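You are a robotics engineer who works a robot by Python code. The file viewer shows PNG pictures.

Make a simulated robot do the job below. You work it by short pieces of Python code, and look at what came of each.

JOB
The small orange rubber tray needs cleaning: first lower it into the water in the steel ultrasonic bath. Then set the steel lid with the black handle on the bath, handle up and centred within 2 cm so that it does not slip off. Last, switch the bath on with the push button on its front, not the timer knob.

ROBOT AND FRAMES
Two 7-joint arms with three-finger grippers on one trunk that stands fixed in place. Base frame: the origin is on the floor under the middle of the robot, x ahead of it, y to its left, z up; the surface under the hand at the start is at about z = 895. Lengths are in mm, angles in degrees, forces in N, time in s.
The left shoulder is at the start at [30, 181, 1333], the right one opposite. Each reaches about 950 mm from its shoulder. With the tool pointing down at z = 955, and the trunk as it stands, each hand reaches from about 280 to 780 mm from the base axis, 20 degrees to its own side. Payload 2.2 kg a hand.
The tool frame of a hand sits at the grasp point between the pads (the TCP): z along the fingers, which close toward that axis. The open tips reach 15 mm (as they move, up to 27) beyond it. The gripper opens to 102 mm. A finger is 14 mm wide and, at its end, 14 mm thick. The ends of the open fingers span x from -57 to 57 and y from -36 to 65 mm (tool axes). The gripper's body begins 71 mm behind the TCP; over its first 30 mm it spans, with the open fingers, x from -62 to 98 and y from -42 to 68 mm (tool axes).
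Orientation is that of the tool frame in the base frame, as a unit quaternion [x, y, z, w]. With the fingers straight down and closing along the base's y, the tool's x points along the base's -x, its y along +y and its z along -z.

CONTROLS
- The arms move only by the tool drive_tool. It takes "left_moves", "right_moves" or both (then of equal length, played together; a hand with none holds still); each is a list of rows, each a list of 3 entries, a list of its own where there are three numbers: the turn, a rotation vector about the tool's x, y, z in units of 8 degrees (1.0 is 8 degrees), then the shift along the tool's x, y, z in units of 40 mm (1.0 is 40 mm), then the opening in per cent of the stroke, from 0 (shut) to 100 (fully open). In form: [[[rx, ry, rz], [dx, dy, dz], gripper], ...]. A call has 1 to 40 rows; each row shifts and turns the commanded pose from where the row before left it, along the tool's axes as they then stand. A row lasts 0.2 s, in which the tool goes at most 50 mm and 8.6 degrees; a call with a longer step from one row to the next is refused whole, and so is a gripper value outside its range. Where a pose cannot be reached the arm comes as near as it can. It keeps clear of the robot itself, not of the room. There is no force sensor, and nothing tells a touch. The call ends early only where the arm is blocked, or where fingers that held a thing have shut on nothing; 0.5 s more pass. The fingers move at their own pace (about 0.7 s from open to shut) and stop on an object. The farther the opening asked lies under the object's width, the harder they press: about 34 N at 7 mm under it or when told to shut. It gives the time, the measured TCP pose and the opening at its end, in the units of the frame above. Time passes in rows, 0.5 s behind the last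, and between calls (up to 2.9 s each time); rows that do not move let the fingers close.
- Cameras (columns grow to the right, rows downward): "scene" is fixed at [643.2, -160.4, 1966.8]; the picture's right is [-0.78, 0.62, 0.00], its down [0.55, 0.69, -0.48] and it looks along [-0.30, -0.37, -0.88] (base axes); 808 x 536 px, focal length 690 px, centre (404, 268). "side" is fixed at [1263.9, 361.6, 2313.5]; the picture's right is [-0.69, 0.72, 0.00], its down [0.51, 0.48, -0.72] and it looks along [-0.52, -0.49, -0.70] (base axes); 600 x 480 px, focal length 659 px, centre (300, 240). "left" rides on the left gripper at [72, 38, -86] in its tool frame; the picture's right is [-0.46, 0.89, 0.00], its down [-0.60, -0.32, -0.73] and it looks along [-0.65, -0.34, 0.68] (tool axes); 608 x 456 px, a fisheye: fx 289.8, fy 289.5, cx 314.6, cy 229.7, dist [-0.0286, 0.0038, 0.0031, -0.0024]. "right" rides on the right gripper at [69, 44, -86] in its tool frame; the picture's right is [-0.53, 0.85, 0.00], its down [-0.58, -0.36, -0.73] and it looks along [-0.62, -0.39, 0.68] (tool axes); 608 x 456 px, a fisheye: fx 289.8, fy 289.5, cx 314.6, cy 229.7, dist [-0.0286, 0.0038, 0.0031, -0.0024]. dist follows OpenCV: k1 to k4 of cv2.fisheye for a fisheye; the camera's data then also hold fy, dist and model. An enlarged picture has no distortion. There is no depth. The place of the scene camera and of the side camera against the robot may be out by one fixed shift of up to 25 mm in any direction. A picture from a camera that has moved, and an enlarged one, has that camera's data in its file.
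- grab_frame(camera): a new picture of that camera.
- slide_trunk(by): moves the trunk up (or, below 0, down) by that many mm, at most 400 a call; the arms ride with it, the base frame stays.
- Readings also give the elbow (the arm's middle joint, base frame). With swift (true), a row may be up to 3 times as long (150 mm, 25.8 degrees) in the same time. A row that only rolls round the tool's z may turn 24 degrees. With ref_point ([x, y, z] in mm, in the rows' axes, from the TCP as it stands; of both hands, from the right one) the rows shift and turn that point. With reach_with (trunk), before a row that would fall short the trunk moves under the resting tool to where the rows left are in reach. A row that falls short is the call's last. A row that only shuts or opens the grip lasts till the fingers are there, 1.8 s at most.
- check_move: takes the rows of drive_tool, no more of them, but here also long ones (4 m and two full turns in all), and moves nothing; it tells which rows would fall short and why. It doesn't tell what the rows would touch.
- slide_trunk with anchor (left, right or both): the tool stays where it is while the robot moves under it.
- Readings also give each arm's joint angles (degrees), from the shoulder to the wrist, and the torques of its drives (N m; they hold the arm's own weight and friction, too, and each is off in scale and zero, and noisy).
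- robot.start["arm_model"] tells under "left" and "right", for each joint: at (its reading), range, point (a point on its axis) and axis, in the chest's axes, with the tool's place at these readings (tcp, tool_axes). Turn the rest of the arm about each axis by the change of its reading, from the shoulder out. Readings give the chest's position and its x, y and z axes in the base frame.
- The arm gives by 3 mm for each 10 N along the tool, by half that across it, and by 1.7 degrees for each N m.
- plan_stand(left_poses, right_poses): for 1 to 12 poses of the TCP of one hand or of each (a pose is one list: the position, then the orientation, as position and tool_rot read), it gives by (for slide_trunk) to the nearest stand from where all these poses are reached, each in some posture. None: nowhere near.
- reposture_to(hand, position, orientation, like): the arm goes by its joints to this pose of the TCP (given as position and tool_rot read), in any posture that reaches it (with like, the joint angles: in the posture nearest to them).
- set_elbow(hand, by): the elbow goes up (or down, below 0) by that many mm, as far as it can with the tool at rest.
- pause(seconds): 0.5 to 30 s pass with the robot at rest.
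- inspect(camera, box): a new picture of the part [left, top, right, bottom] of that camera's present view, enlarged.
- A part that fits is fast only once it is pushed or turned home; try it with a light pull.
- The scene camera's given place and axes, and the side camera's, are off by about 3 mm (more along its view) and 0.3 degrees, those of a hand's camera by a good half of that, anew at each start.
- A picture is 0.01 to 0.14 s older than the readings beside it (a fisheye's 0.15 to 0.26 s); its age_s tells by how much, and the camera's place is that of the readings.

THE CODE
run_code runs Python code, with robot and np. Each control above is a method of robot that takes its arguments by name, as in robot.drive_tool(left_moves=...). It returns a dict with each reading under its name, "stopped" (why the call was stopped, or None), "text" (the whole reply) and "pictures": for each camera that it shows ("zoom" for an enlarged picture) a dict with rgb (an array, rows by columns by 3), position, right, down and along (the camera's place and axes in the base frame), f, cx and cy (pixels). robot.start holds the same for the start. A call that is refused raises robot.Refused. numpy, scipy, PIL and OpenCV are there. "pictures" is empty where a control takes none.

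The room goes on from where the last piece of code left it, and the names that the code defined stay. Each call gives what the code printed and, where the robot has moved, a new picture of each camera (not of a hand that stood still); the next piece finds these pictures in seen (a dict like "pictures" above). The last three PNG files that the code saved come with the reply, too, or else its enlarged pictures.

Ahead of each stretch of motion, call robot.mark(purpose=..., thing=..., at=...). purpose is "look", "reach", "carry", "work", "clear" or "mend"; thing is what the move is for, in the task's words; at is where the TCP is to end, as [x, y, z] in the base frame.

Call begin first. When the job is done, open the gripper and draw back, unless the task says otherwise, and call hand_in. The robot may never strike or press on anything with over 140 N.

Request:
begin()

```text
The code runs in /workdir/runs/start0.
clock: 0.0
left_position: [570.5, -48.4, 1311.1]
left_tool_rot: [0.0, 1.0, 0.001, 0.0]
left_opening: 100.2
left_joint angles: [-28.0, 45.5, -5.1, 77.7, -18.5, 72.4, 35.3]
left_joint torques: [-7.84, -14.04, -12.84, -10.12, -0.06, 0.07, -0.12]
left_elbow: [281.7, 142.5, 1613.2]
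right_position: [403.8, -503.4, 1347.5]
right_tool_rot: [0.0, 1.0, 0.001, -0.001]
right_opening: 99.6
right_joint angles: [30.3, -1.3, 16.4, 84.0, -18.2, 71.3, -25.9]
right_joint torques: [-3.26, -14.42, -12.99, -9.22, -0.12, -0.01, 0.1]
right_elbow: [100.7, -341.6, 1654.2]
trunk travel left (down, up): [-417.0, 123.0]
chest position: [4.1, -1.7, 1331.8]
chest axes: [[1.0, 0.0002, -0.0029], [-0.0002, 1.0, 0.0017], [0.0029, -0.0017, 1.0]]
at 0 s; pictures: scene, right, left, side
```

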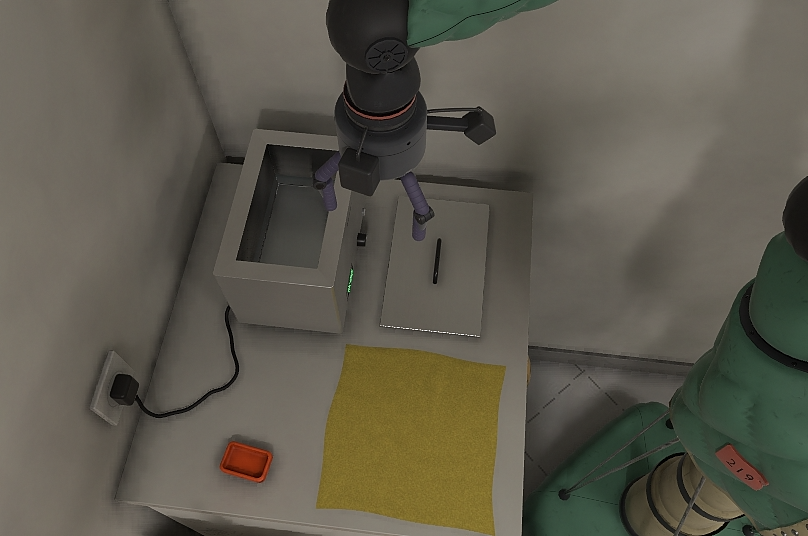

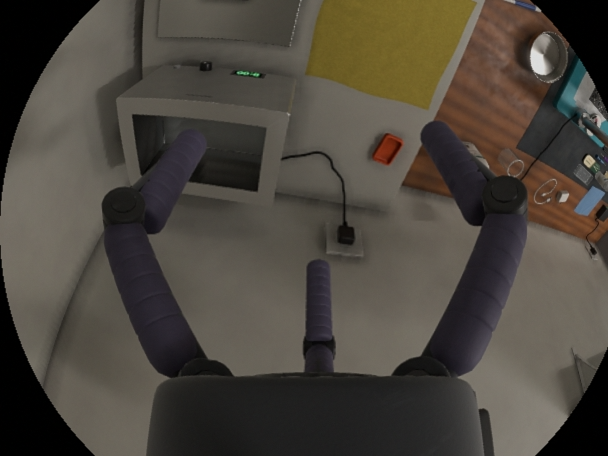

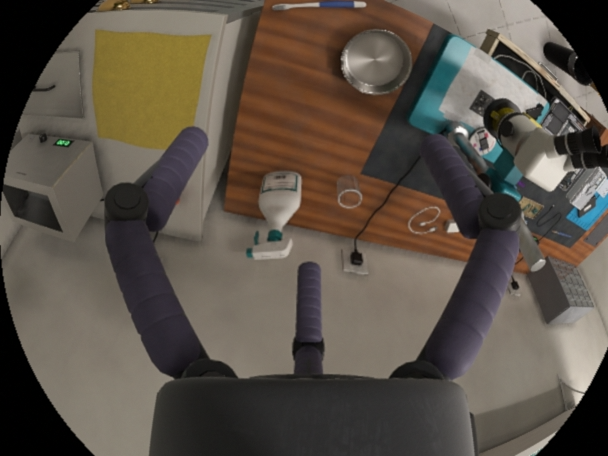

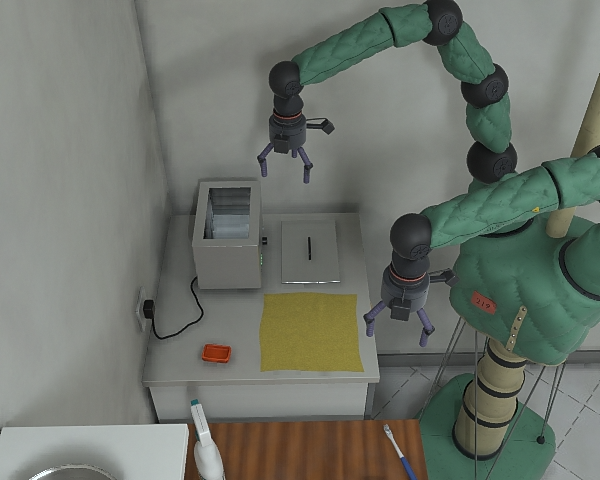

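```python
from PIL import Image
import cv2
print(robot.start.keys())
print(robot.start['arm_model'])
for k,v in robot.start['pictures'].items():
    print(k,{a:b for a,b in v.items() if a!='rgb'})
Z={}
Z['s_bath']=robot.inspect(camera='scene',box=[200,115,400,345])['pictures']['zoom']
Z['d_bath']=robot.inspect(camera='side',box=[180,170,360,305])['pictures']['zoom']
Z['r_bath']=robot.inspect(camera='right',box=[110,20,310,220])['pictures']['zoom']
for k,v in Z.items(): print(k,v['rgb'].shape,{a:b for a,b in v.items() if a!='rgb'})
```

```text
dict_keys(['stopped', 'text', 'clock', 'left_position', 'left_tool_rot', 'left_opening', 'left_joint angles', 'left_joint torques', 'left_elbow', 'right_position', 'right_tool_rot', 'right_opening', 'right_joint angles', 'right_joint torques', 'right_elbow', 'trunk travel left (down, up)', 'chest position', 'chest axes', 'pictures', 'arm_model'])
{'left': {'at': [-28.03, 45.48, -5.14, 77.74, -18.52, 72.44, 35.3], 'range': [[-129.0, 129.0], [-84.0, 118.0], [-26.0, 95.0], [2.0, 147.0], [-164.0, 164.0], [-115.0, 115.0], [-172.0, 172.0]], 'point': [[26.6, 125.8, -156.1], [26.2, 183.5, 1.1], [143.6, 169.8, 146.3], [275.7, 144.3, 281.8], [377.7, 86.9, 283.4], [560.9, -42.7, 213.7], [561.2, -42.8, 143.7]], 'axis': [[-0.0027, 0.3445, 0.9388], [0.4709, 0.8286, -0.3027], [0.4709, 0.8286, -0.3027], [0.4709, 0.8286, -0.3027], [-0.7796, 0.5514, 0.2968], [0.5776, 0.8163, 0.0007], [-0.0046, 0.0024, 1.0]], 'slides': [False, False, False, False, False, False, False], 'tcp': [561.9, -43.2, -14.8], 'tool_axes': [[-1.0, -0.0002, -0.0046], [-0.0002, 1.0, -0.0024], [0.0046, -0.0024, -1.0]]}, 'right': {'at': [30.33, -1.33, 16.37, 84.02, -18.18, 71.29, -25.95], 'range': [[-129.0, 129.0], [-84.0, 118.0], [-26.0, 95.0], [2.0, 147.0], [-164.0, 164.0], [-115.0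, 115.0], [-172.0, 172.0]], 'point': [[26.6, -121.8, -155.7], [26.2, -179.0, 1.7], [21.9, -240.8, 178.4], [95.1, -339.6, 324.6], [194.5, -401.1, 323.9], [395.1, -498.7, 249.7], [395.4, -498.8, 179.7]], 'axis': [[0.0027, 0.3413, -0.94], [0.5041, 0.8113, 0.296], [0.5041, 0.8113, 0.296], [0.5041, 0.8113, 0.296], [0.8533, -0.415, -0.3157], [0.4373, 0.8993, 0.0], [0.0048, -0.0023, -1.0]], 'slides': [False, False, False, False, False, False, False], 'tcp': [396.2, -499.2, 21.2], 'tool_axes': [[-1.0, -0.0003, -0.0048], [-0.0003, 1.0, -0.0023], [0.0048, -0.0023, -1.0]]}}
scene {'position': array([ 643.2, -160.4, 1966.8]), 'right': array([-0.7825,  0.6227,  0.    ]), 'down': array([ 0.5477,  0.6883, -0.4756]), 'along': array([-0.2961, -0.3721, -0.8797]), 'f': 689.6, 'cx': 404.0, 'cy': 268.0, 'age_s': 0.04}
right {'position': array([ 336.9, -460.5, 1434.6]), 'right': array([0.5341, 0.8455, 0.0018]), 'down': array([ 0.5769, -0.3659,  0.7303]), 'along': array([ 0.6181, -0.389 , -0.6831]), 'f': 289.8, 'cx': 314.6, 'cy': 229.7, 'fy': 289.5, 'dist': array([-0.0286,  0.0038,  0.0031, -0.0024]), 'model': 'fisheye', 'age_s': 0.208}
left {'position': array([ 496.1,  -10. , 1397.8]), 'right': array([4.654e-01, 8.851e-01, 7.000e-04]), 'down': array([ 0.6048, -0.3186,  0.7299]), 'along': array([ 0.6462, -0.3392, -0.6837]), 'f': 289.8, 'cx': 314.6, 'cy': 229.7, 'fy': 289.5, 'dist': array([-0.0286,  0.0038,  0.0031, -0.0024]), 'model': 'fisheye', 'age_s': 0.243}
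side {'position': array([1263.9,  361.6, 2313.5]), 'right': array([-0.691 ,  0.7229,  0.    ]), 'down': array([ 0.5051,  0.4828, -0.7154]), 'along': array([-0.5171, -0.4943, -0.6987]), 'f': 659.4, 'cx': 300.0, 'cy': 240.0, 'age_s': 0.031}
s_bath (536, 808, 3) {'position': array([ 643.2, -160.4, 1966.8]), 'right': array([-0.7825,  0.6227,  0.    ]), 'down': array([ 0.5477,  0.6883, -0.4756]), 'along': array([-0.2961, -0.3721, -0.8797]), 'f': 1607.0, 'cx': 646.4, 'cy': 356.6, 'age_s': 0.04}
d_bath (480, 600, 3) {'position': array([1263.9,  361.6, 2313.5]), 'right': array([-0.691 ,  0.7229,  0.    ]), 'down': array([ 0.5051,  0.4828, -0.7154]), 'along': array([-0.5171, -0.4943, -0.6987]), 'f': 2198.0, 'cx': 400.0, 'cy': 248.3, 'age_s': 0.031}
r_bath (608, 608, 3) {'position': array([ 336.9, -460.5, 1434.6]), 'right': array([0.5341, 0.8455, 0.0018]), 'down': array([ 0.5769, -0.3659,  0.7303]), 'along': array([ 0.6181, -0.389 , -0.6831]), 'f': 514.4, 'cx': 612.6, 'cy': 625.2, 'age_s': 0.208}
at 0 s; pictures: 002_zoom.png, 003_zoom.png, 004_zoom.png
```

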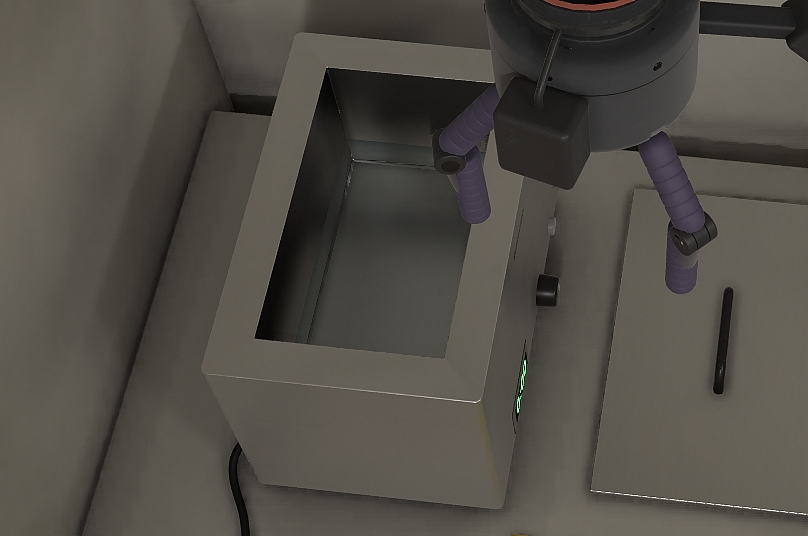

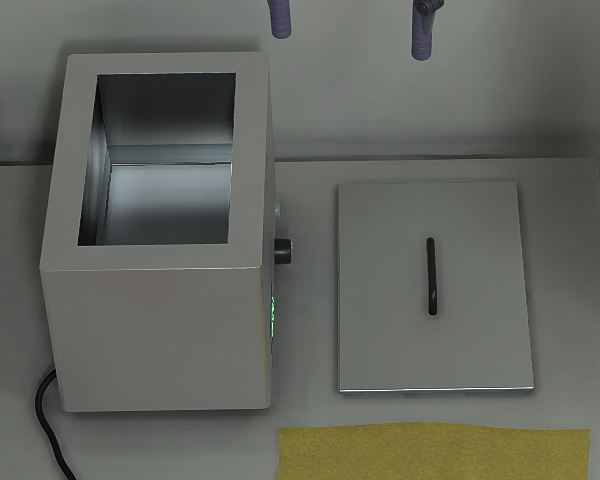

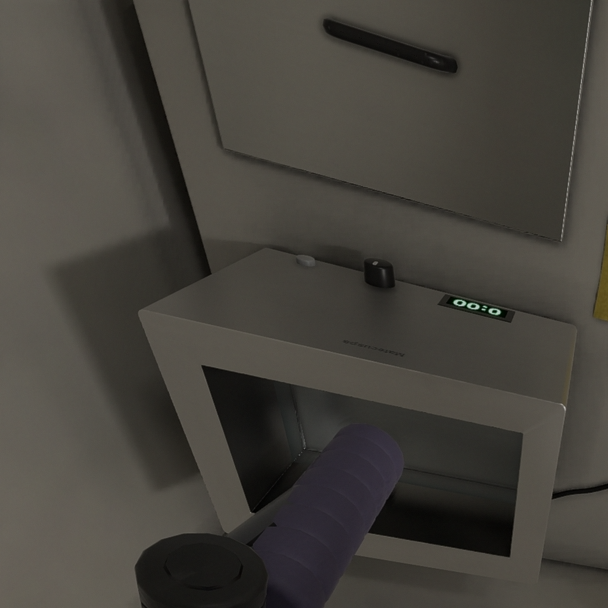

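```python
Z['s_tray']=robot.inspect(camera='scene',box=[190,422,305,502])['pictures']['zoom']
Z['d_tray']=robot.inspect(camera='side',box=[175,320,260,388])['pictures']['zoom']
Z['r_tray']=robot.inspect(camera='right',box=[348,110,428,190])['pictures']['zoom']
for k,v in Z.items(): print(k,v['rgb'].shape,{a:b for a,b in v.items() if a!='rgb'})
```

```text
s_bath (536, 808, 3) {'position': array([ 643.2, -160.4, 1966.8]), 'right': array([-0.7825,  0.6227,  0.    ]), 'down': array([ 0.5477,  0.6883, -0.4756]), 'along': array([-0.2961, -0.3721, -0.8797]), 'f': 1607.0, 'cx': 646.4, 'cy': 356.6, 'age_s': 0.04}
d_bath (480, 600, 3) {'position': array([1263.9,  361.6, 2313.5]), 'right': array([-0.691 ,  0.7229,  0.    ]), 'down': array([ 0.5051,  0.4828, -0.7154]), 'along': array([-0.5171, -0.4943, -0.6987]), 'f': 2198.0, 'cx': 400.0, 'cy': 248.3, 'age_s': 0.031}
r_bath (608, 608, 3) {'position': array([ 336.9, -460.5, 1434.6]), 'right': array([0.5341, 0.8455, 0.0018]), 'down': array([ 0.5769, -0.3659,  0.7303]), 'along': array([ 0.6181, -0.389 , -0.6831]), 'f': 514.4, 'cx': 612.6, 'cy': 625.2, 'age_s': 0.208}
s_tray (536, 808, 3) {'position': array([ 643.2, -160.4, 1966.8]), 'right': array([-0.7825,  0.6227,  0.    ]), 'down': array([ 0.5477,  0.6883, -0.4756]), 'along': array([-0.2961, -0.3721, -0.8797]), 'f': 4620.1, 'cx': 1452.5, 'cy': -1031.8, 'age_s': 0.04}
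d_tray (480, 600, 3) {'position': array([1263.9,  361.6, 2313.5]), 'right': array([-0.691 ,  0.7229,  0.    ]), 'down': array([ 0.5051,  0.4828, -0.7154]), 'along': array([-0.5171, -0.4943, -0.6987]), 'f': 4654.5, 'cx': 882.4, 'cy': -564.7, 'age_s': 0.031}
r_tray (608, 608, 3) {'position': array([ 336.9, -460.5, 1434.6]), 'right': array([0.5341, 0.8455, 0.0018]), 'down': array([ 0.5769, -0.3659,  0.7303]), 'along': array([ 0.6181, -0.389 , -0.6831]), 'f': 1834.7, 'cx': -211.3, 'cy': 862.2, 'age_s': 0.208}
at 0 s; pictures: 005_zoom.png, 006_zoom.png, 007_zoom.png
```

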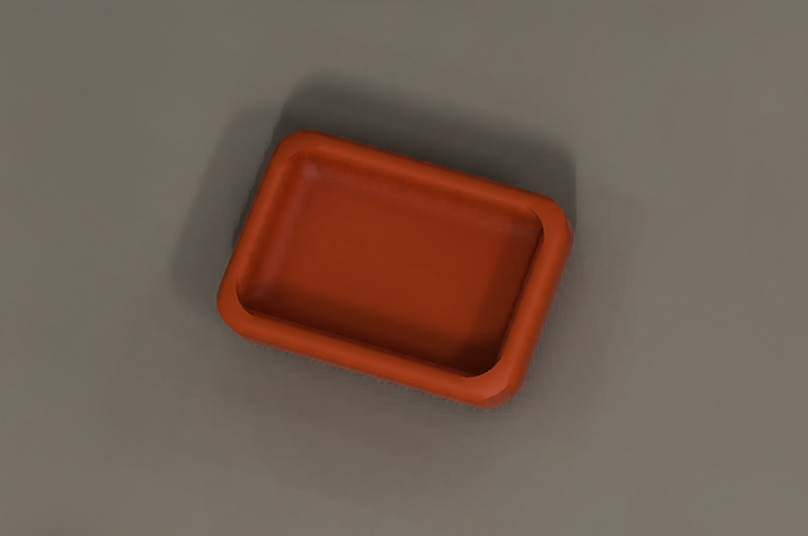

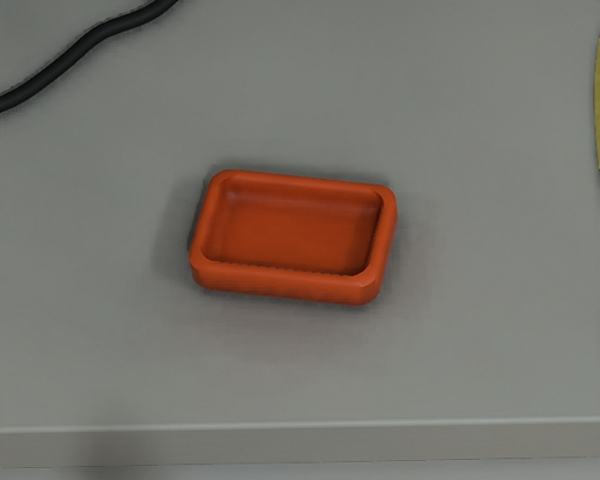

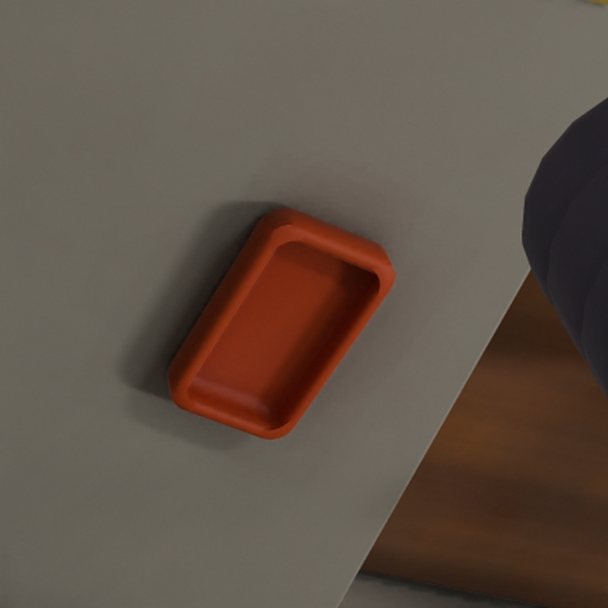

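```python
Z['s_lid']=robot.inspect(camera='scene',box=[360,185,510,345])['pictures']['zoom']
Z['d_lid']=robot.inspect(camera='side',box=[255,210,355,290])['pictures']['zoom']
Z['l_lid']=robot.inspect(camera='left',box=[0,40,130,240])['pictures']['zoom']
for k,v in Z.items(): print(k,v['rgb'].shape,{a:b for a,b in v.items() if a!='rgb'})
```

```text
s_bath (536, 808, 3) {'position': array([ 643.2, -160.4, 1966.8]), 'right': array([-0.7825,  0.6227,  0.    ]), 'down': array([ 0.5477,  0.6883, -0.4756]), 'along': array([-0.2961, -0.3721, -0.8797]), 'f': 1607.0, 'cx': 646.4, 'cy': 356.6, 'age_s': 0.04}
d_bath (480, 600, 3) {'position': array([1263.9,  361.6, 2313.5]), 'right': array([-0.691 ,  0.7229,  0.    ]), 'down': array([ 0.5051,  0.4828, -0.7154]), 'along': array([-0.5171, -0.4943, -0.6987]), 'f': 2198.0, 'cx': 400.0, 'cy': 248.3, 'age_s': 0.031}
r_bath (608, 608, 3) {'position': array([ 336.9, -460.5, 1434.6]), 'right': array([0.5341, 0.8455, 0.0018]), 'down': array([ 0.5769, -0.3659,  0.7303]), 'along': array([ 0.6181, -0.389 , -0.6831]), 'f': 514.4, 'cx': 612.6, 'cy': 625.2, 'age_s': 0.208}
s_tray (536, 808, 3) {'position': array([ 643.2, -160.4, 1966.8]), 'right': array([-0.7825,  0.6227,  0.    ]), 'down': array([ 0.5477,  0.6883, -0.4756]), 'along': array([-0.2961, -0.3721, -0.8797]), 'f': 4620.1, 'cx': 1452.5, 'cy': -1031.8, 'age_s': 0.04}
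d_tray (480, 600, 3) {'position': array([1263.9,  361.6, 2313.5]), 'right': array([-0.691 ,  0.7229,  0.    ]), 'down': array([ 0.5051,  0.4828, -0.7154]), 'along': array([-0.5171, -0.4943, -0.6987]), 'f': 4654.5, 'cx': 882.4, 'cy': -564.7, 'age_s': 0.031}
r_tray (608, 608, 3) {'position': array([ 336.9, -460.5, 1434.6]), 'right': array([0.5341, 0.8455, 0.0018]), 'down': array([ 0.5769, -0.3659,  0.7303]), 'along': array([ 0.6181, -0.389 , -0.6831]), 'f': 1834.7, 'cx': -211.3, 'cy': 862.2, 'age_s': 0.208}
s_lid (536, 808, 3) {'position': array([ 643.2, -160.4, 1966.8]), 'right': array([-0.7825,  0.6227,  0.    ]), 'down': array([ 0.5477,  0.6883, -0.4756]), 'along': array([-0.2961, -0.3721, -0.8797]), 'f': 2310.1, 'cx': 300.1, 'cy': 278.1, 'age_s': 0.04}
d_lid (480, 600, 3) {'position': array([1263.9,  361.6, 2313.5]), 'right': array([-0.691 ,  0.7229,  0.    ]), 'down': array([ 0.5051,  0.4828, -0.7154]), 'along': array([-0.5171, -0.4943, -0.6987]), 'f': 3956.4, 'cx': 270.0, 'cy': 180.0, 'age_s': 0.031}
l_lid (608, 608, 3) {'position': array([ 496.1,  -10. , 1397.8]), 'right': array([4.654e-01, 8.851e-01, 7.000e-04]), 'down': array([ 0.6048, -0.3186,  0.7299]), 'along': array([ 0.6462, -0.3392, -0.6837]), 'f': 274.8, 'cx': 589.3, 'cy': 589.3, 'age_s': 0.243}
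at 0 s; pictures: 008_zoom.png, 009_zoom.png, 010_zoom.png
```

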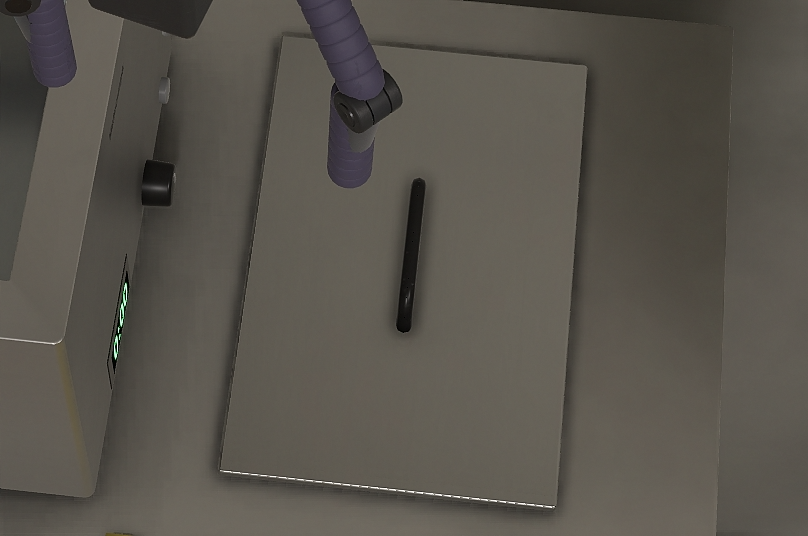

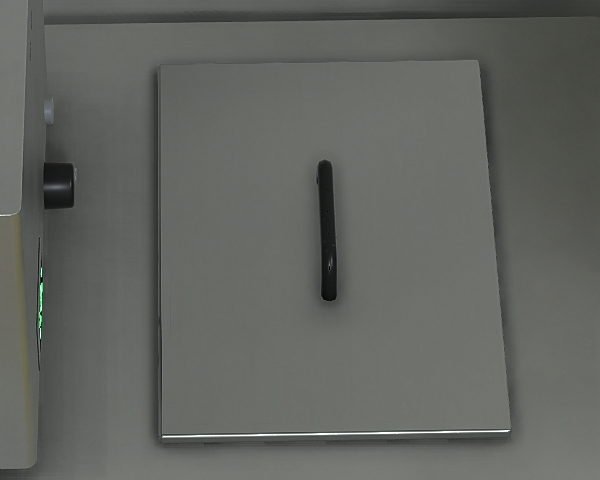

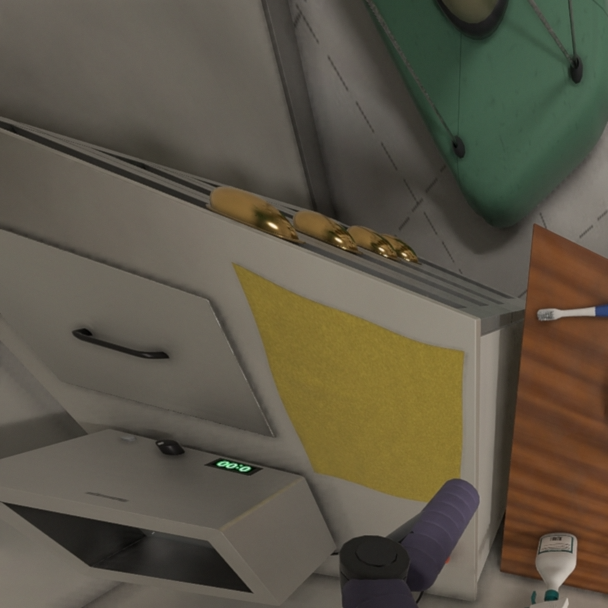

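```python
from scipy.optimize import least_squares
from scipy.spatial.transform import Rotation as Rot
np.set_printoptions(precision=1,suppress=True)
def Rc(c): return np.array([c['right'],c['down'],c['along']],float)
def proj(c,P,shift=0):
    P=np.atleast_2d(P).astype(float)
    q=(P-(np.array(c['position'])+shift))@Rc(c).T
    if c.get('model')=='fisheye':
        r=np.hypot(q[:,0],q[:,1]); th=np.arctan2(r,q[:,2]); k=c['dist']
        td=th*(1+k[0]*th**2+k[1]*th**4+k[2]*th**6+k[3]*th**8)
        return np.stack([c['cx']+c['f']*td*q[:,0]/r,c['cy']+c['fy']*td*q[:,1]/r],1)
    return np.stack([c['cx']+c['f']*q[:,0]/q[:,2],c['cy']+c['f']*q[:,1]/q[:,2]],1)
def ray(c,uv):
    x=(uv[0]-c['cx'])/c['f']; y=(uv[1]-c['cy'])/c.get('fy',c['f'])
    if c.get('model')=='fisheye':
        td=np.hypot(x,y); th=td; k=c['dist']
        for _ in range(20): th=td/(1+k[0]*th**2+k[1]*th**4+k[2]*th**6+k[3]*th**8)
        d=np.array([np.sin(th)*x/td,np.sin(th)*y/td,np.cos(th)])
    else: d=np.array([x,y,1.])
    d=Rc(c).T@d
    return d/np.linalg.norm(d)
def onz(c,uv,z,shift=0):
    d=ray(c,uv); p=np.array(c['position'])+shift
    return p+d*(z-p[2])/d[2]
obs={
'A':[('s_bath',296,33),('d_bath',68,54)],
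'B':[('d_bath',268,52),('r_bath',138,311)],
'C':[('s_bath',481,401),('d_bath',261,267),('r_bath',566,405),('l_lid',216,529)],
'D':[('s_bath',202,373),('d_bath',40,270),('r_bath',537,586)],
'a':[('s_bath',327,68),('d_bath',98,74),('r_bath',250,513)],
'b':[('d_bath',236,73),('r_bath',201,365),('l_lid',3,503)],
'c':[('s_bath',445,357),('d_bath',228,243),('r_bath',523,433),('l_lid',209,540)],
'd':[('s_bath',255,339),('d_bath',78,246),('r_bath',510,557),('l_lid',251,592)],
'L1':[('s_lid',283,35),('d_lid',160,65),('r_bath',224,148)],
'L2':[('s_lid',587,66),('d_lid',479,60)],
'L3':[('s_lid',555,507),('d_lid',511,431),('l_lid',209,298)],
'L4':[('s_lid',220,470),('d_lid',161,436),('r_bath',562,240),('l_lid',275,435)],
'btn':[('s_lid',168,90),('d_lid',52,111),('r_bath',306,259),('l_lid',127,438)],
'floor_a':[('s_bath',353,161),('d_bath',111,164),('r_bath',304,450)],
}
def bundle(obs,common=True):
    names=list(obs)
    def sh(k,x):
        return x[0:3] if k[0]=='s' else ((x[0:3] if common else x[3:6]) if k[0]=='d' else np.zeros(3))
    def res(x):
        r=[]
        for i,n in enumerate(names):
            P=x[6+3*i:9+3*i]
            for k,u,v in obs[n]:
                c=Z[k]; d=ray(c,(u,v)); w=P-c['position']-sh(k,x)
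                r+=list(w-d*(w@d))
        return np.r_[r,x[:6]*0.01]
    x0=np.r_[np.zeros(6),np.tile([400,-700,1000],len(names))]
    s=least_squares(res,x0)
    print('shift',s.x[:6],'rms',np.sqrt(np.mean(s.fun**2)))
    out={n:s.x[6+3*i:9+3*i] for i,n in enumerate(names)}
    for n in names: print(n,out[n])
    return out,s.x[:6]
P,S=bundle(obs)
P2,S2=bundle(obs,False)
```

```text
shift [ 8.4  1.3 -9.5  0.   0.  -0. ] rms 0.6407848662297349
A [ 385.3 -889.8 1071.6]
B [ 264.9 -760.7 1075.8]
C [ 452.8 -572.  1074.6]
D [ 577.6 -695.6 1075.2]
a [ 386.2 -848.1 1073.7]
b [ 304.1 -761.1 1075. ]
c [ 453.3 -611.1 1073.4]
d [ 537.2 -696.5 1073. ]
L1 [ 210.3 -730.7  900.8]
L2 [  91.  -613.   899.3]
L3 [ 278.4 -427.5  901.5]
L4 [ 394.1 -547.1  898. ]
btn [ 290.3 -728.4  924.7]
floor_a [ 387.4 -843.6  970.9]
shift [  7.2  -1.9 -14.8   6.9   0.4 -10.9] rms 0.5839210569627897
A [ 386.3 -887.  1073.7]
B [ 265.  -759.9 1076.4]
C [ 452.7 -572.1 1074.8]
D [ 577.1 -695.1 1075.8]
a [ 386.4 -847.  1074.3]
b [ 304.2 -760.5 1075.3]
c [ 453.2 -611.  1073.6]
d [ 536.9 -696.1 1073.4]
L1 [ 210.8 -730.4  901.3]
L2 [  93.  -612.3  901.2]
L3 [ 277.7 -428.9  900. ]
L4 [ 394.  -547.3  898.2]
btn [ 290.4 -728.3  924.9]
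floor_a [ 387.5 -842.8  971.6]
at 0 s; pictures: none, as the robot has not moved
```

```python
Z['s_in']=robot.inspect(camera='scene',box=[225,135,355,275])['pictures']['zoom']
Z['d_in']=robot.inspect(camera='side',box=[188,178,278,250])['pictures']['zoom']
Z['r_in']=robot.inspect(camera='right',box=[125,85,280,210])['pictures']['zoom']
def save(img,name,g=1.0):
    im=(255*(np.clip(img/255.,0,1))**g).astype(np.uint8)
    Image.fromarray(im).save(name)
for k in ['s_in','d_in','r_in']: save(Z[k]['rgb'],k+'.png',0.6)
```

```text
at 0 s; pictures: s_in.png, d_in.png, r_in.png
```

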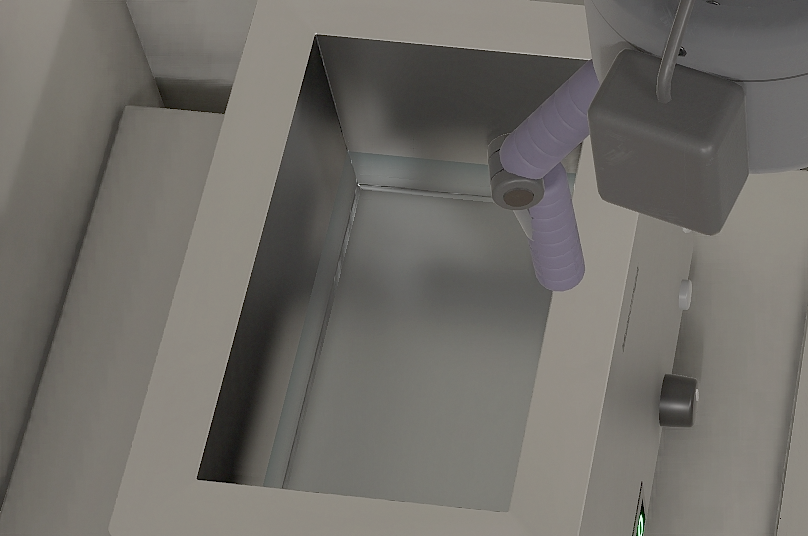

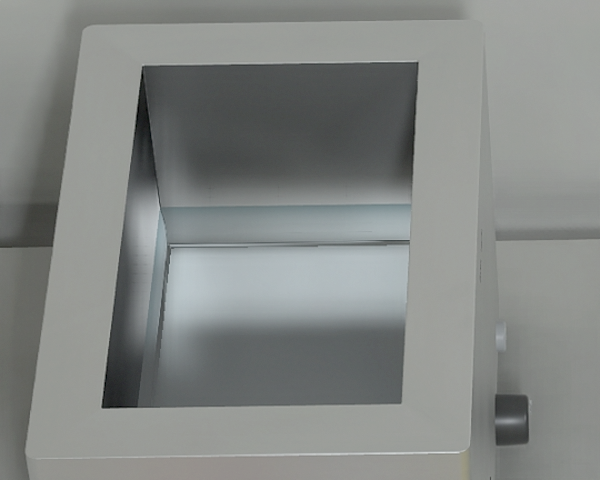

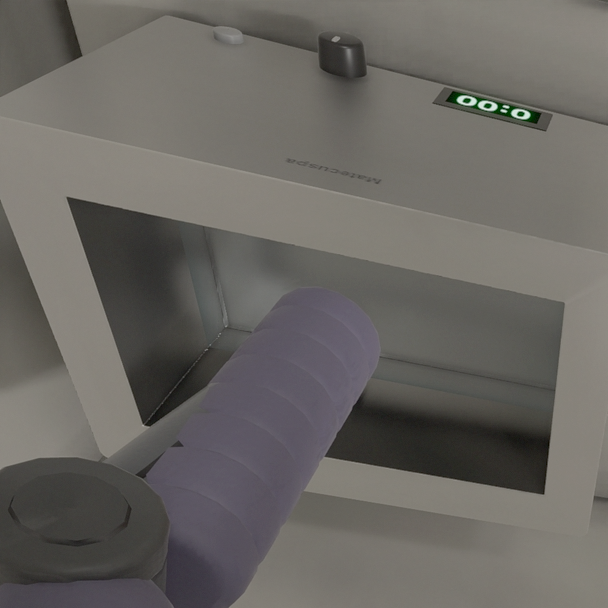

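```python
SH=S[:3].copy()
def shf(k): return SH if k[0] in 'sd' else np.zeros(3)
def tri(lst):
    A=np.zeros((3,3));b=np.zeros(3);L=[]
    for k,u,v in lst:
        c=Z[k];d=ray(c,(u,v));p=c['position']+shf(k);M=np.eye(3)-np.outer(d,d);A+=M;b+=M@p;L.append((M,p))
    X=np.linalg.solve(A,b)
    return X,np.array([np.linalg.norm(M@(X-p)) for M,p in L])
print('water',tri([('s_in',349,152),('d_in',162,207)]))
print('floor',tri([('s_in',358,187),('d_in',169,246),('r_in',227,327)]))
print('top a',tri([('s_in',316,34),('d_in',142,66),('r_in',144,425)]))
print('bath bottom C',tri([('s_bath',503,509),('d_bath',269,408),('r_bath',576,326),('l_lid',303,477)]))
def orange(c):
    im=c['rgb'].astype(float)
    m=((im[...,0]>1.6*im[...,1])&(im[...,0]>1.9*im[...,2])&(im[...,0]>35)).astype(np.uint8)
    return m
def contour(k,pt):
    m=orange(Z[k]); cs,_=cv2.findContours(m,cv2.RETR_EXTERNAL,cv2.CHAIN_APPROX_NONE)
    cs=[c for c in cs if cv2.pointPolygonTest(c,pt,False)>0]
    return cs[0][:,0,:].astype(float)
CT={'s_tray':contour('s_tray',(400,270)),'d_tray':contour('d_tray',(290,230)),'r_tray':contour('r_tray',(280,320))}
def traypts(x):
    cx,cy,z0,ang,L,W,H,r,e=x[:9]
    pts=[]
    for sx,sy,a0 in [(1,1,0),(-1,1,90),(-1,-1,180),(1,-1,270)]:
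        for a in np.radians(np.linspace(a0,a0+90,7)):
            for t in np.radians([0,30,60,90]):
                rr=r-e+e*np.cos(t)
                for z in [z0+e-e*np.sin(t),z0+H-e+e*np.sin(t)]:
                    pts.append([sx*(L/2-r)+rr*np.cos(a),sy*(W/2-r)+rr*np.sin(a),z])
    pts=np.array(pts); c,s=np.cos(np.radians(ang)),np.sin(np.radians(ang))
    return np.c_[cx+c*pts[:,0]-s*pts[:,1],cy+s*pts[:,0]+c*pts[:,1],pts[:,2]]
dirs=np.array([[np.cos(a),np.sin(a)] for a in np.radians(np.arange(0,360,5))])
def fit_tray(CT,x0):
    ks=list(CT)
    def res(x):
        p=traypts(x);r=[]
        for i,k in enumerate(ks):
            c=Z[k];sc=np.linalg.norm(p.mean(0)-c['position'])/c['f']
            off=x[9+2*i:11+2*i]
            uv=proj(c,p,shf(k))+off/sc
            r+=list(((uv@dirs.T).max(0)-(CT[k]@dirs.T).max(0)-0.5)*sc)
            r+=list(off*(0.3 if k[0] in 'sd' else 1))
        return np.array(r)
    s=least_squares(res,np.r_[x0,np.zeros(2*len(ks))])
    print(s.x,np.sqrt(np.mean(s.fun**2)))
    return s.x
t0,_=tri([('s_tray',396,268),('d_tray',294,237),('r_tray',281,322)]);print(t0,_)
T=fit_tray(CT,[t0[0],t0[1],895,-50,70,50,18,8,3])
```

```text
water (array([ 385. , -848.9,  989.4]), array([0., 0.]))
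floor (array([ 387.3, -843.8,  969.9]), array([0.1, 0.4, 0.5]))
top a (array([ 386.2, -848.4, 1072.7]), array([1.2, 0.4, 1.1]))
bath bottom C (array([ 453.7, -572.3,  907.3]), array([1.6, 1.2, 0.8, 1.6]))
[ 688.6 -493.1  902.6] [1.4 0.9 1. ]
[ 688.9 -494.6  897.6  -53.9   70.5   46.8   10.4    8.4    0.    -0.1
    1.8    1.2   -0.6   -0.1   -0.1] 0.1696384309426936
at 0 s; pictures: none, as the robot has not moved
```

```python
Z['s0']=robot.start['pictures']['scene'];Z['d0']=robot.start['pictures']['side'];Z['r0']=robot.start['pictures']['right'];Z['l0']=robot.start['pictures']['left']
U=np.array([1,1,0])/2**.5; V=np.array([-1,1,0])/2**.5; BC=np.array([420.3,-729.3,0])
def uvz(p): p=np.asarray(p,float); return np.array([(p-BC)@U,(p-BC)@V,p[2]])
for n,l in {'table far back':[('s_bath',211,111),('s_in',125,105),('d0',170,215)],
 'table far front':[('s_lid',734,26),('d_bath',596,157)],
 'table near back':[('s0',116,498),('d0',143,381),('r0',391,208),('l0',201,237)],
 'table near front':[('d0',379,376),('l_lid',478,318)],
 'cloth1':[('s0',346,345),('d_bath',279,428),('r0',306,74),('l_lid',319,473)],
 'cloth2':[('s0',505,366),('d_bath',590,429),('l_lid',233,263)],
 'tray in1':[('s_tray',295,153),('d_tray',226,179),('r_tray',187,394)],
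 'tray in2':[('s_tray',540,216),('d_tray',381,196),('r_tray',284,243)],
 'tray in3':[('s_tray',487,374),('d_tray',359,274),('r_tray',379,281)],
 'tray in4':[('s_tray',240,305),('d_tray',204,257),('r_tray',278,428)],
 }.items():
    X,e=tri(l);print(n,X,uvz(X),e)
for n in P: print(n,uvz(P[n]))
Z['s_g']=robot.inspect(camera='scene',box=[290,60,510,250])['pictures']['zoom']
Z['d_g']=robot.inspect(camera='side',box=[345,240,475,355])['pictures']['zoom']
Z['l_h']=robot.inspect(camera='left',box=[10,60,70,120])['pictures']['zoom']
for k in ['s_g','d_g','l_h']: save(Z[k]['rgb'],k+'.png',0.6)
```

```text
table far back [  429.6 -1015.1   889.4] [-195.5 -208.7  889.4] [0.9 0.6 1.5]
table far front [   6.7 -584.5  893.6] [-190.1  394.9  893.6] [1.6 1.6]
table near back [ 866.3 -566.6  888.4] [ 430.4 -200.3  888.4] [7.8 5.5 9.  8.9]
table near front [ 446.3 -148.9  894.1] [428.8 392.  894.1] [1.5 1.5]
cloth1 [ 459.5 -555.1  895.6] [150.9  95.5 895.6] [0.6 1.9 1.3 2.7]
cloth2 [ 281.1 -363.1  902.5] [160.5 357.4 902.5] [0.2 0.8 0.8]
tray in1 [ 692.2 -527.5  909.4] [334.9 -49.5 909.4] [1.8 1.2 0.9]
tray in2 [ 657.5 -480.7  909.8] [343.5   8.1 909.8] [0.8 0.9 0.8]
tray in3 [ 685.9 -460.   909.3] [378.2   2.6 909.3] [1.5 0.7 1.1]
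tray in4 [ 720.2 -506.6  909.4] [369.5 -54.6 909.4] [1.5 1.  1.1]
A [-138.3  -88.7 1071.6]
B [-132.1   87.7 1075.8]
C [ 134.2   88.2 1074.6]
D [ 135.1  -87.4 1075.2]
a [-108.1  -59.9 1073.7]
b [-104.6   59.6 1075. ]
c [ 106.9   60.2 1073.4]
d [ 105.9  -59.5 1073. ]
L1 [-149.5  147.5  900.8]
L2 [-150.6  315.1  899.3]
L3 [113.1 313.8 901.5]
L4 [110.3 147.4 898. ]
btn [-91.3  92.5 924.7]
floor_a [-104.1  -57.6  970.9]
at 0 s; pictures: s_g.png, d_g.png, l_h.png
```

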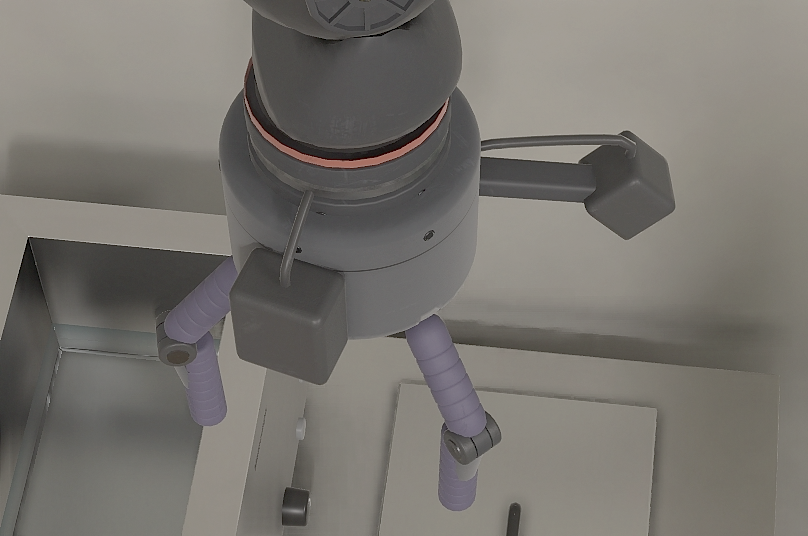

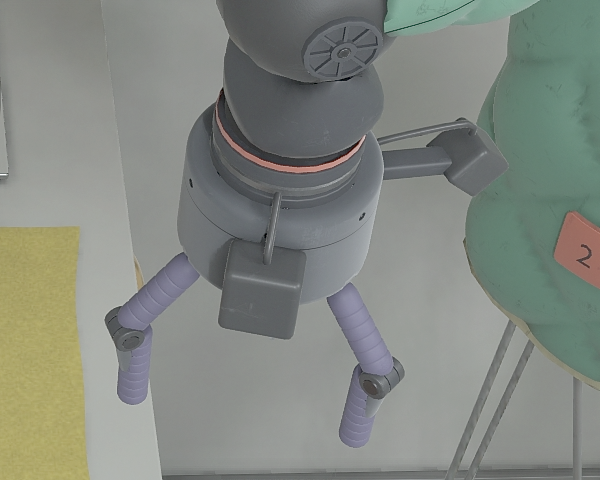

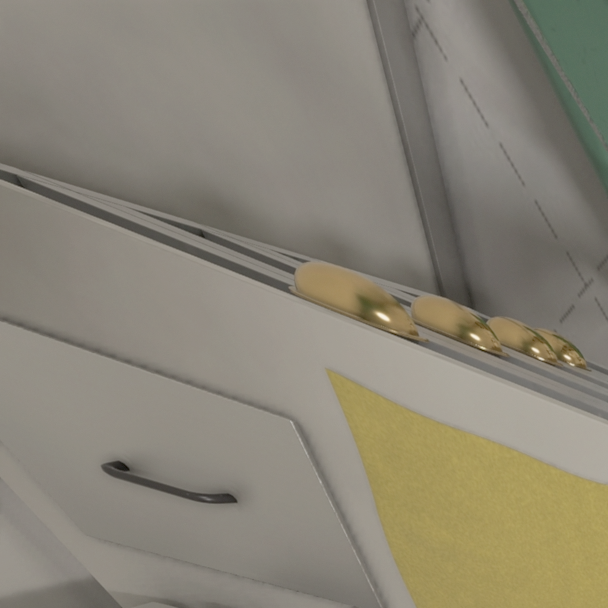

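```python
Z['d_g2']=robot.inspect(camera='side',box=[240,95,350,190])['pictures']['zoom']
st=robot.start
def pose(r,h='right'): return np.array(r[h+'_position'],float),Rot.from_quat(r[h+'_tool_rot']).as_matrix()
p0,R0=pose(st)
def overlay(k,pts,name,g=0.7,lines=None):
    im=(255*(Z[k]['rgb']/255.)**g).astype(np.uint8).copy()
    if len(pts):
        for u in proj(Z[k],np.array(pts),shf(k)): cv2.circle(im,(int(round(u[0])),int(round(u[1]))),2,(0,255,0),-1)
    for l in lines or []:
        l=np.array(l,float); l=np.concatenate([np.linspace(l[i],l[i+1],12) for i in range(len(l)-1)])
        cv2.polylines(im,[np.round(proj(Z[k],l,shf(k))*16).astype(np.int32)],False,(0,255,255),1,cv2.LINE_AA,4)
    Image.fromarray(im).save(name)
tp=[[0,0,0],[69,44,-86]]+[[58*np.cos(a),58*np.sin(a),z] for a in np.radians([90,-30,210]) for z in [8,15]]
ring=lambda r,z:[[r*np.cos(a),r*np.sin(a),z] for a in np.radians(np.arange(0,361,10))]
for k in ['s_g','d_g2']: overlay(k,p0+np.array(tp)@R0.T,k+'.png',lines=[p0+np.array(ring(42,z))@R0.T for z in [-71,-101]])
```

```text
at 0 s; pictures: s_g.png, d_g2.png
```

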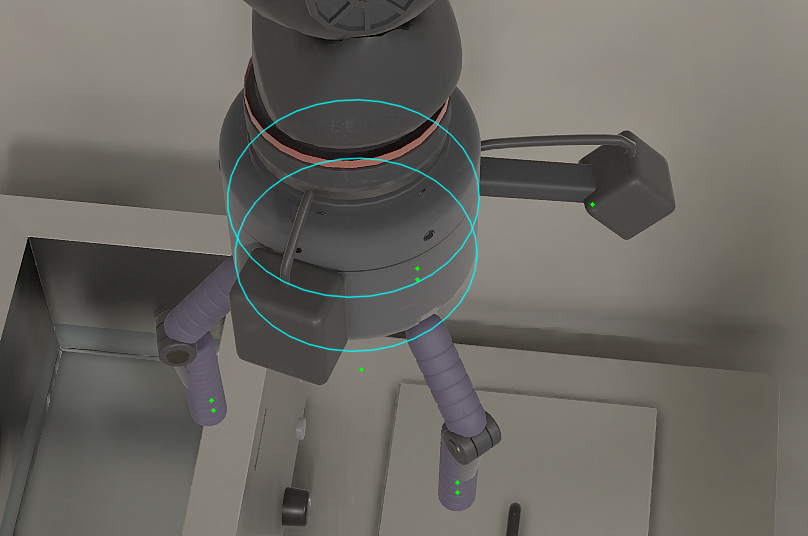

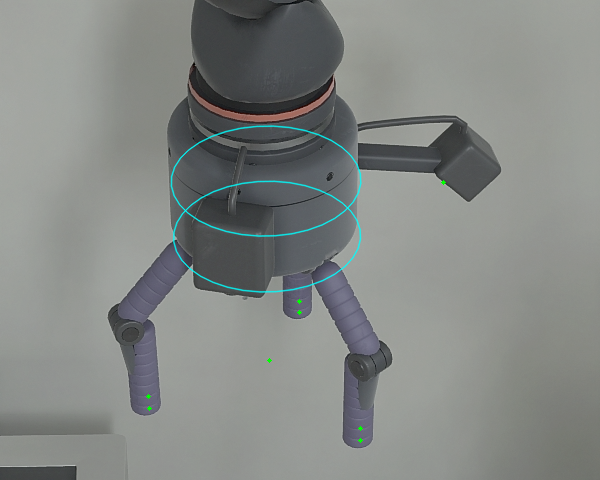

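```python
for n,l in {'cam low':[('s_g',626,239),('d_g2',476,201)],'cam out':[('s_g',675,204),('d_g2',500,171)],'cam ctr':[('s_g',627,185),('d_g2',467,163)],
'box b1':[('s_g',325,383),('d_g2',265,296)],'box b2':[('s_g',240,361),('d_g2',195,290)],'box t1':[('s_g',319,321),('d_g2',264,232)],
'kn90':[('s_g',473,437),('d_g2',368,360)],'kn210':[('s_g',176,340),('d_g2',126,324)],'tip90':[('s_g',457,495),('d_g2',358,436)],'tip210':[('s_g',208,410),('d_g2',146,404)]}.items():
    X,e=tri(l);print(n,(X-p0)@R0,e)
Z['r_h']=robot.inspect(camera='right',box=[190,0,270,40])['pictures']['zoom']
Z['l_h2']=robot.inspect(camera='left',box=[28,72,60,104])['pictures']['zoom']
Z['s_h']=robot.inspect(camera='scene',box=[405,230,470,292])['pictures']['zoom']
for k in ['r_h','l_h2','s_h']: save(Z[k]['rgb'],k+'.png',0.6)
```

```text
cam low [ 69.3  62.5 -84.4] [0.8 0.8]
cam out [ 85.2  65.1 -93.6] [1.3 1.3]
cam ctr [ 78.4  49.9 -94.1] [0.2 0.2]
box b1 [-47.8  46.3 -86.9] [0.1 0.1]
box b2 [-63.9  20.4 -85.2] [0.7 0.7]
box t1 [ -48.1   46.5 -120.9] [0.1 0.1]
kn90 [ -3.4  67.7 -38.2] [1.3 1.3]
kn210 [-59.9 -30.2 -38.1] [0.5 0.5]
tip90 [-4.1 61.7  8.1] [0.8 0.8]
tip210 [-53.4 -27.1   9.8] [0.2 0.2]
at 0 s; pictures: r_h.png, l_h2.png, s_h.png
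```

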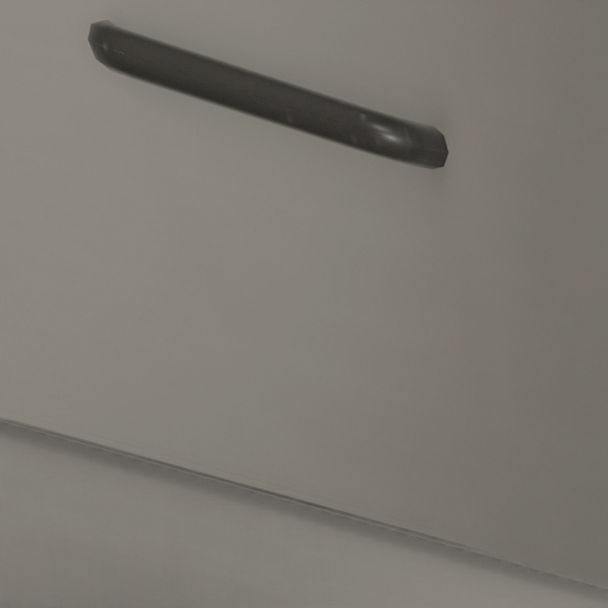

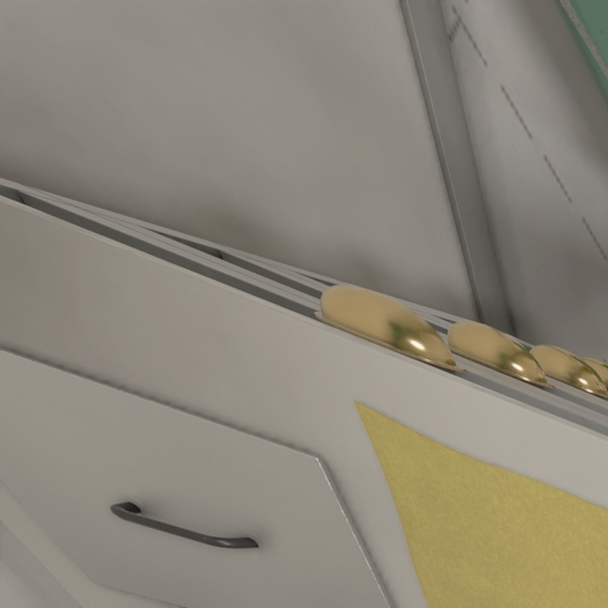

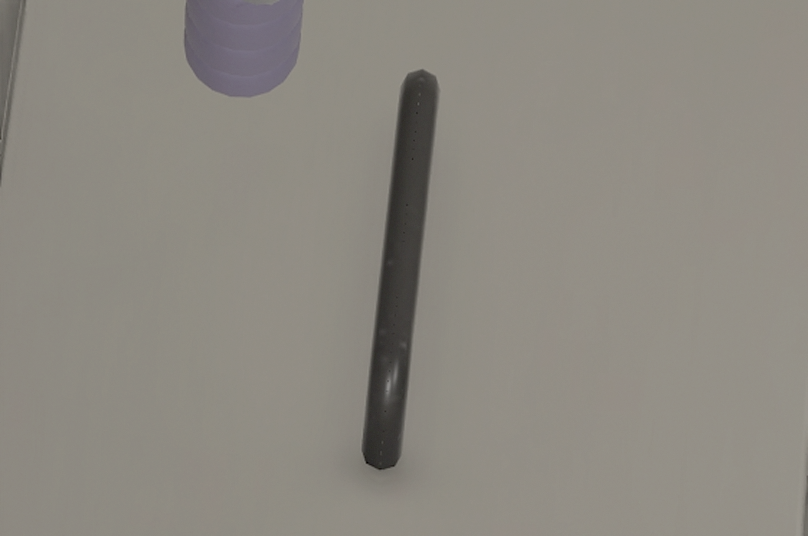

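```python
Rdown=np.diag([-1.,1,-1])
def Ryaw(psi): return Rot.from_euler('z',psi,degrees=True).as_matrix()@Rdown
def rotv(ax,deg): ax=np.array(ax,float); return Rot.from_rotvec(ax/np.linalg.norm(ax)*np.radians(deg)).as_matrix()
def W(u,v,z): return BC+u*U+v*V+np.array([0,0,z])
def pq(p,R): return [float(x) for x in p]+[float(x) for x in Rot.from_matrix(R).as_quat()]
for n,(p,R) in {'tray6':([689,-494,921],Ryaw(6.1)),'tray66':([689,-494,921],Ryaw(66.1)),'trayup':([660,-510,1050],Ryaw(6.1)),'bath':(W(15,0,996),Ryaw(45)),'bathup':(W(15,0,1150),Ryaw(45)),'lid':(W(-19,231,930),Ryaw(45))}.items():
    r=robot.plan_stand(right_poses=[pq(p,R)]);print(n,r['text'])
print(robot.plan_stand(left_poses=[pq([689,-494,921],Ryaw(6.1))])['text'])
AM=st['arm_model']['right']
def fk(q,chest=None,axes=None):
    chest=np.array(st['chest position']) if chest is None else np.array(chest)
    axes=np.array(st['chest axes']) if axes is None else np.array(axes)
    R=np.eye(3);t=np.zeros(3);pts=[]
    for i in range(7):
        a=np.array(AM['axis'][i]);p=np.array(AM['point'][i]);pts.append(R@p+t)
        Ri=rotv(a,q[i]-AM['at'][i]); t=t+R@(p-Ri@p); R=R@Ri
    tcp=R@np.array(AM['tcp'])+t; Rt=R@np.array(AM['tool_axes']).T
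    return chest+axes.T@tcp,axes.T@Rt,chest+np.array(pts)@axes
print(fk(st['right_joint angles']))
best=max((np.linalg.norm(np.diff(fk([30,0,a,b,0,70,0])[2][[1,5]],axis=0)),a,b) for a in range(-26,30,2) for b in range(2,40,2));print(best)
print('handle ends',[ (uvz(X),e) for X,e in [tri([('s_h',381,452),('r_h',428,148),('l_h2',247,543),('d_lid',329,295)]),tri([('r_h',110,45),('l_h2',131,507),('d_lid',324,180)])]])
for uv in [(120,512),(140,521),(180,532),(215,542)]:
    c=Z['l_h2'];d=ray(c,uv);s=(231-(c['position']-BC)@V)/(d@V);print(uvz(c['position']+s*d))
```

```text
tray6 by: None
tray66 by: None
trayup by: None
bath by: -100.0
bathup by: 0.0
lid by: 0.0
by: None
(array([ 400.6, -500.7, 1350.7]), array([[-1., -0.,  0.],
       [-0.,  1., -0.],
       [-0., -0., -1.]]), array([[  30.3, -123.2, 1175.8],
       [  30.3, -180.7, 1333.1],
       [  26.6, -242.8, 1509.7],
       [ 100.5, -341.9, 1655.4],
       [ 199.9, -403.3, 1654.3],
       [ 400.4, -500.6, 1579.2],
       [ 400.4, -500.5, 1509.2]]))
(np.float64(726.0177803987796), -12, 18)
handle ends [(array([ 22. , 229.5, 905.5]), array([2.1, 1.6, 2.2, 2. ])), (array([-57.1, 229.2, 905.2]), array([0.3, 0.4, 0.6]))]
[-44.6 231.  924.8]
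[-27.4 231.  930.1]
[ -3.7 231.  928.6]
[ 18.3 231.  928. ]
at 0 s; pictures: scene, side
```

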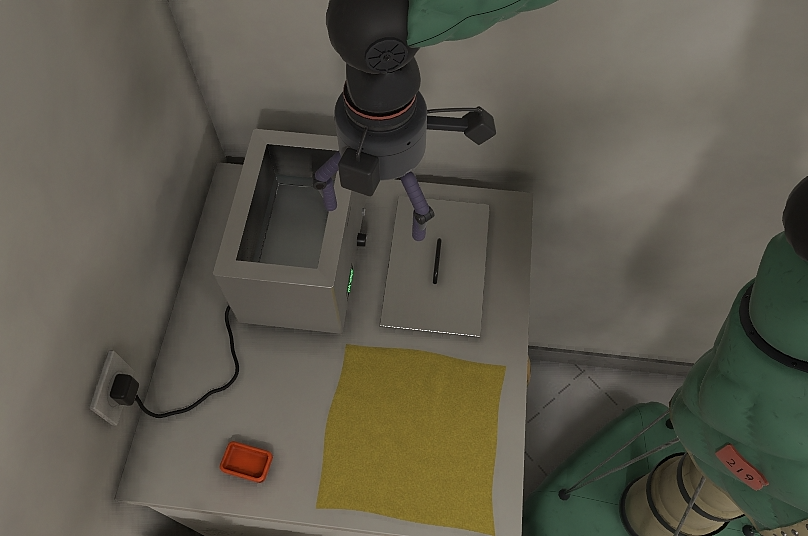

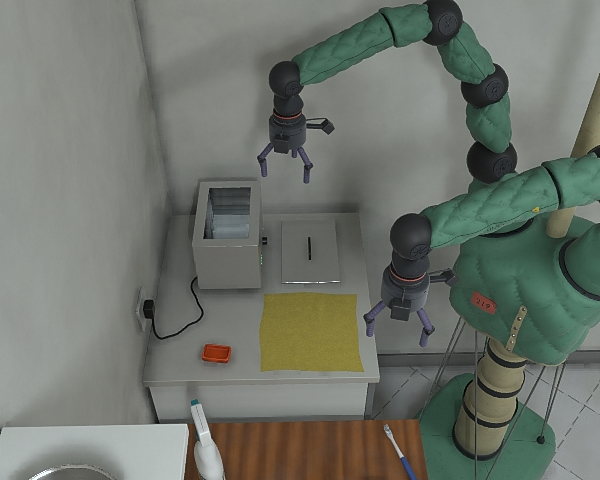

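```python
def az(a): return np.array([np.cos(np.radians(a)),np.sin(np.radians(a)),0])
def lean(a,deg): # wrist goes toward azimuth a
    return rotv(np.cross([0,0,1],az(a)),deg)
tc=np.array([688.9,-494.2,0]); ta=-53.9
for th in [2,3,4,5,6,8]:
    Rg=lean(154.6,th)@Ryaw(66.1); pg=tc+8.9*az(216.1)+[0,0,923]
    print(th,robot.plan_stand(right_poses=[pq(pg,Rg),pq(pg-60*Rg[:,2],Rg)])['text'])
Rb=lean(135,38)@Ryaw(-15)
print(robot.plan_stand(right_poses=[pq(pg,Rg),pq(W(0,11,997),Ryaw(-15)),pq(W(0,0,1160),Ryaw(-15)),pq(W(-19,231,930),Ryaw(-15)),pq(W(-91,115,940),Rb)])['text'])
# what is under the left hand
print(tri([('d0',195,403),('l0',249,253)]),tri([('d0',387,428),('l0',278,7)]))
```

```text
2 by: None
3 by: None
4 by: None
5 by: None
6 by: None
8 by: None
by: None
(array([ 856.7, -358.9, 1015.3]), array([0.5, 0.5])) (array([480. , -83.7, 763.2]), array([0.7, 0.7]))
at 0 s; pictures: scene, side
```

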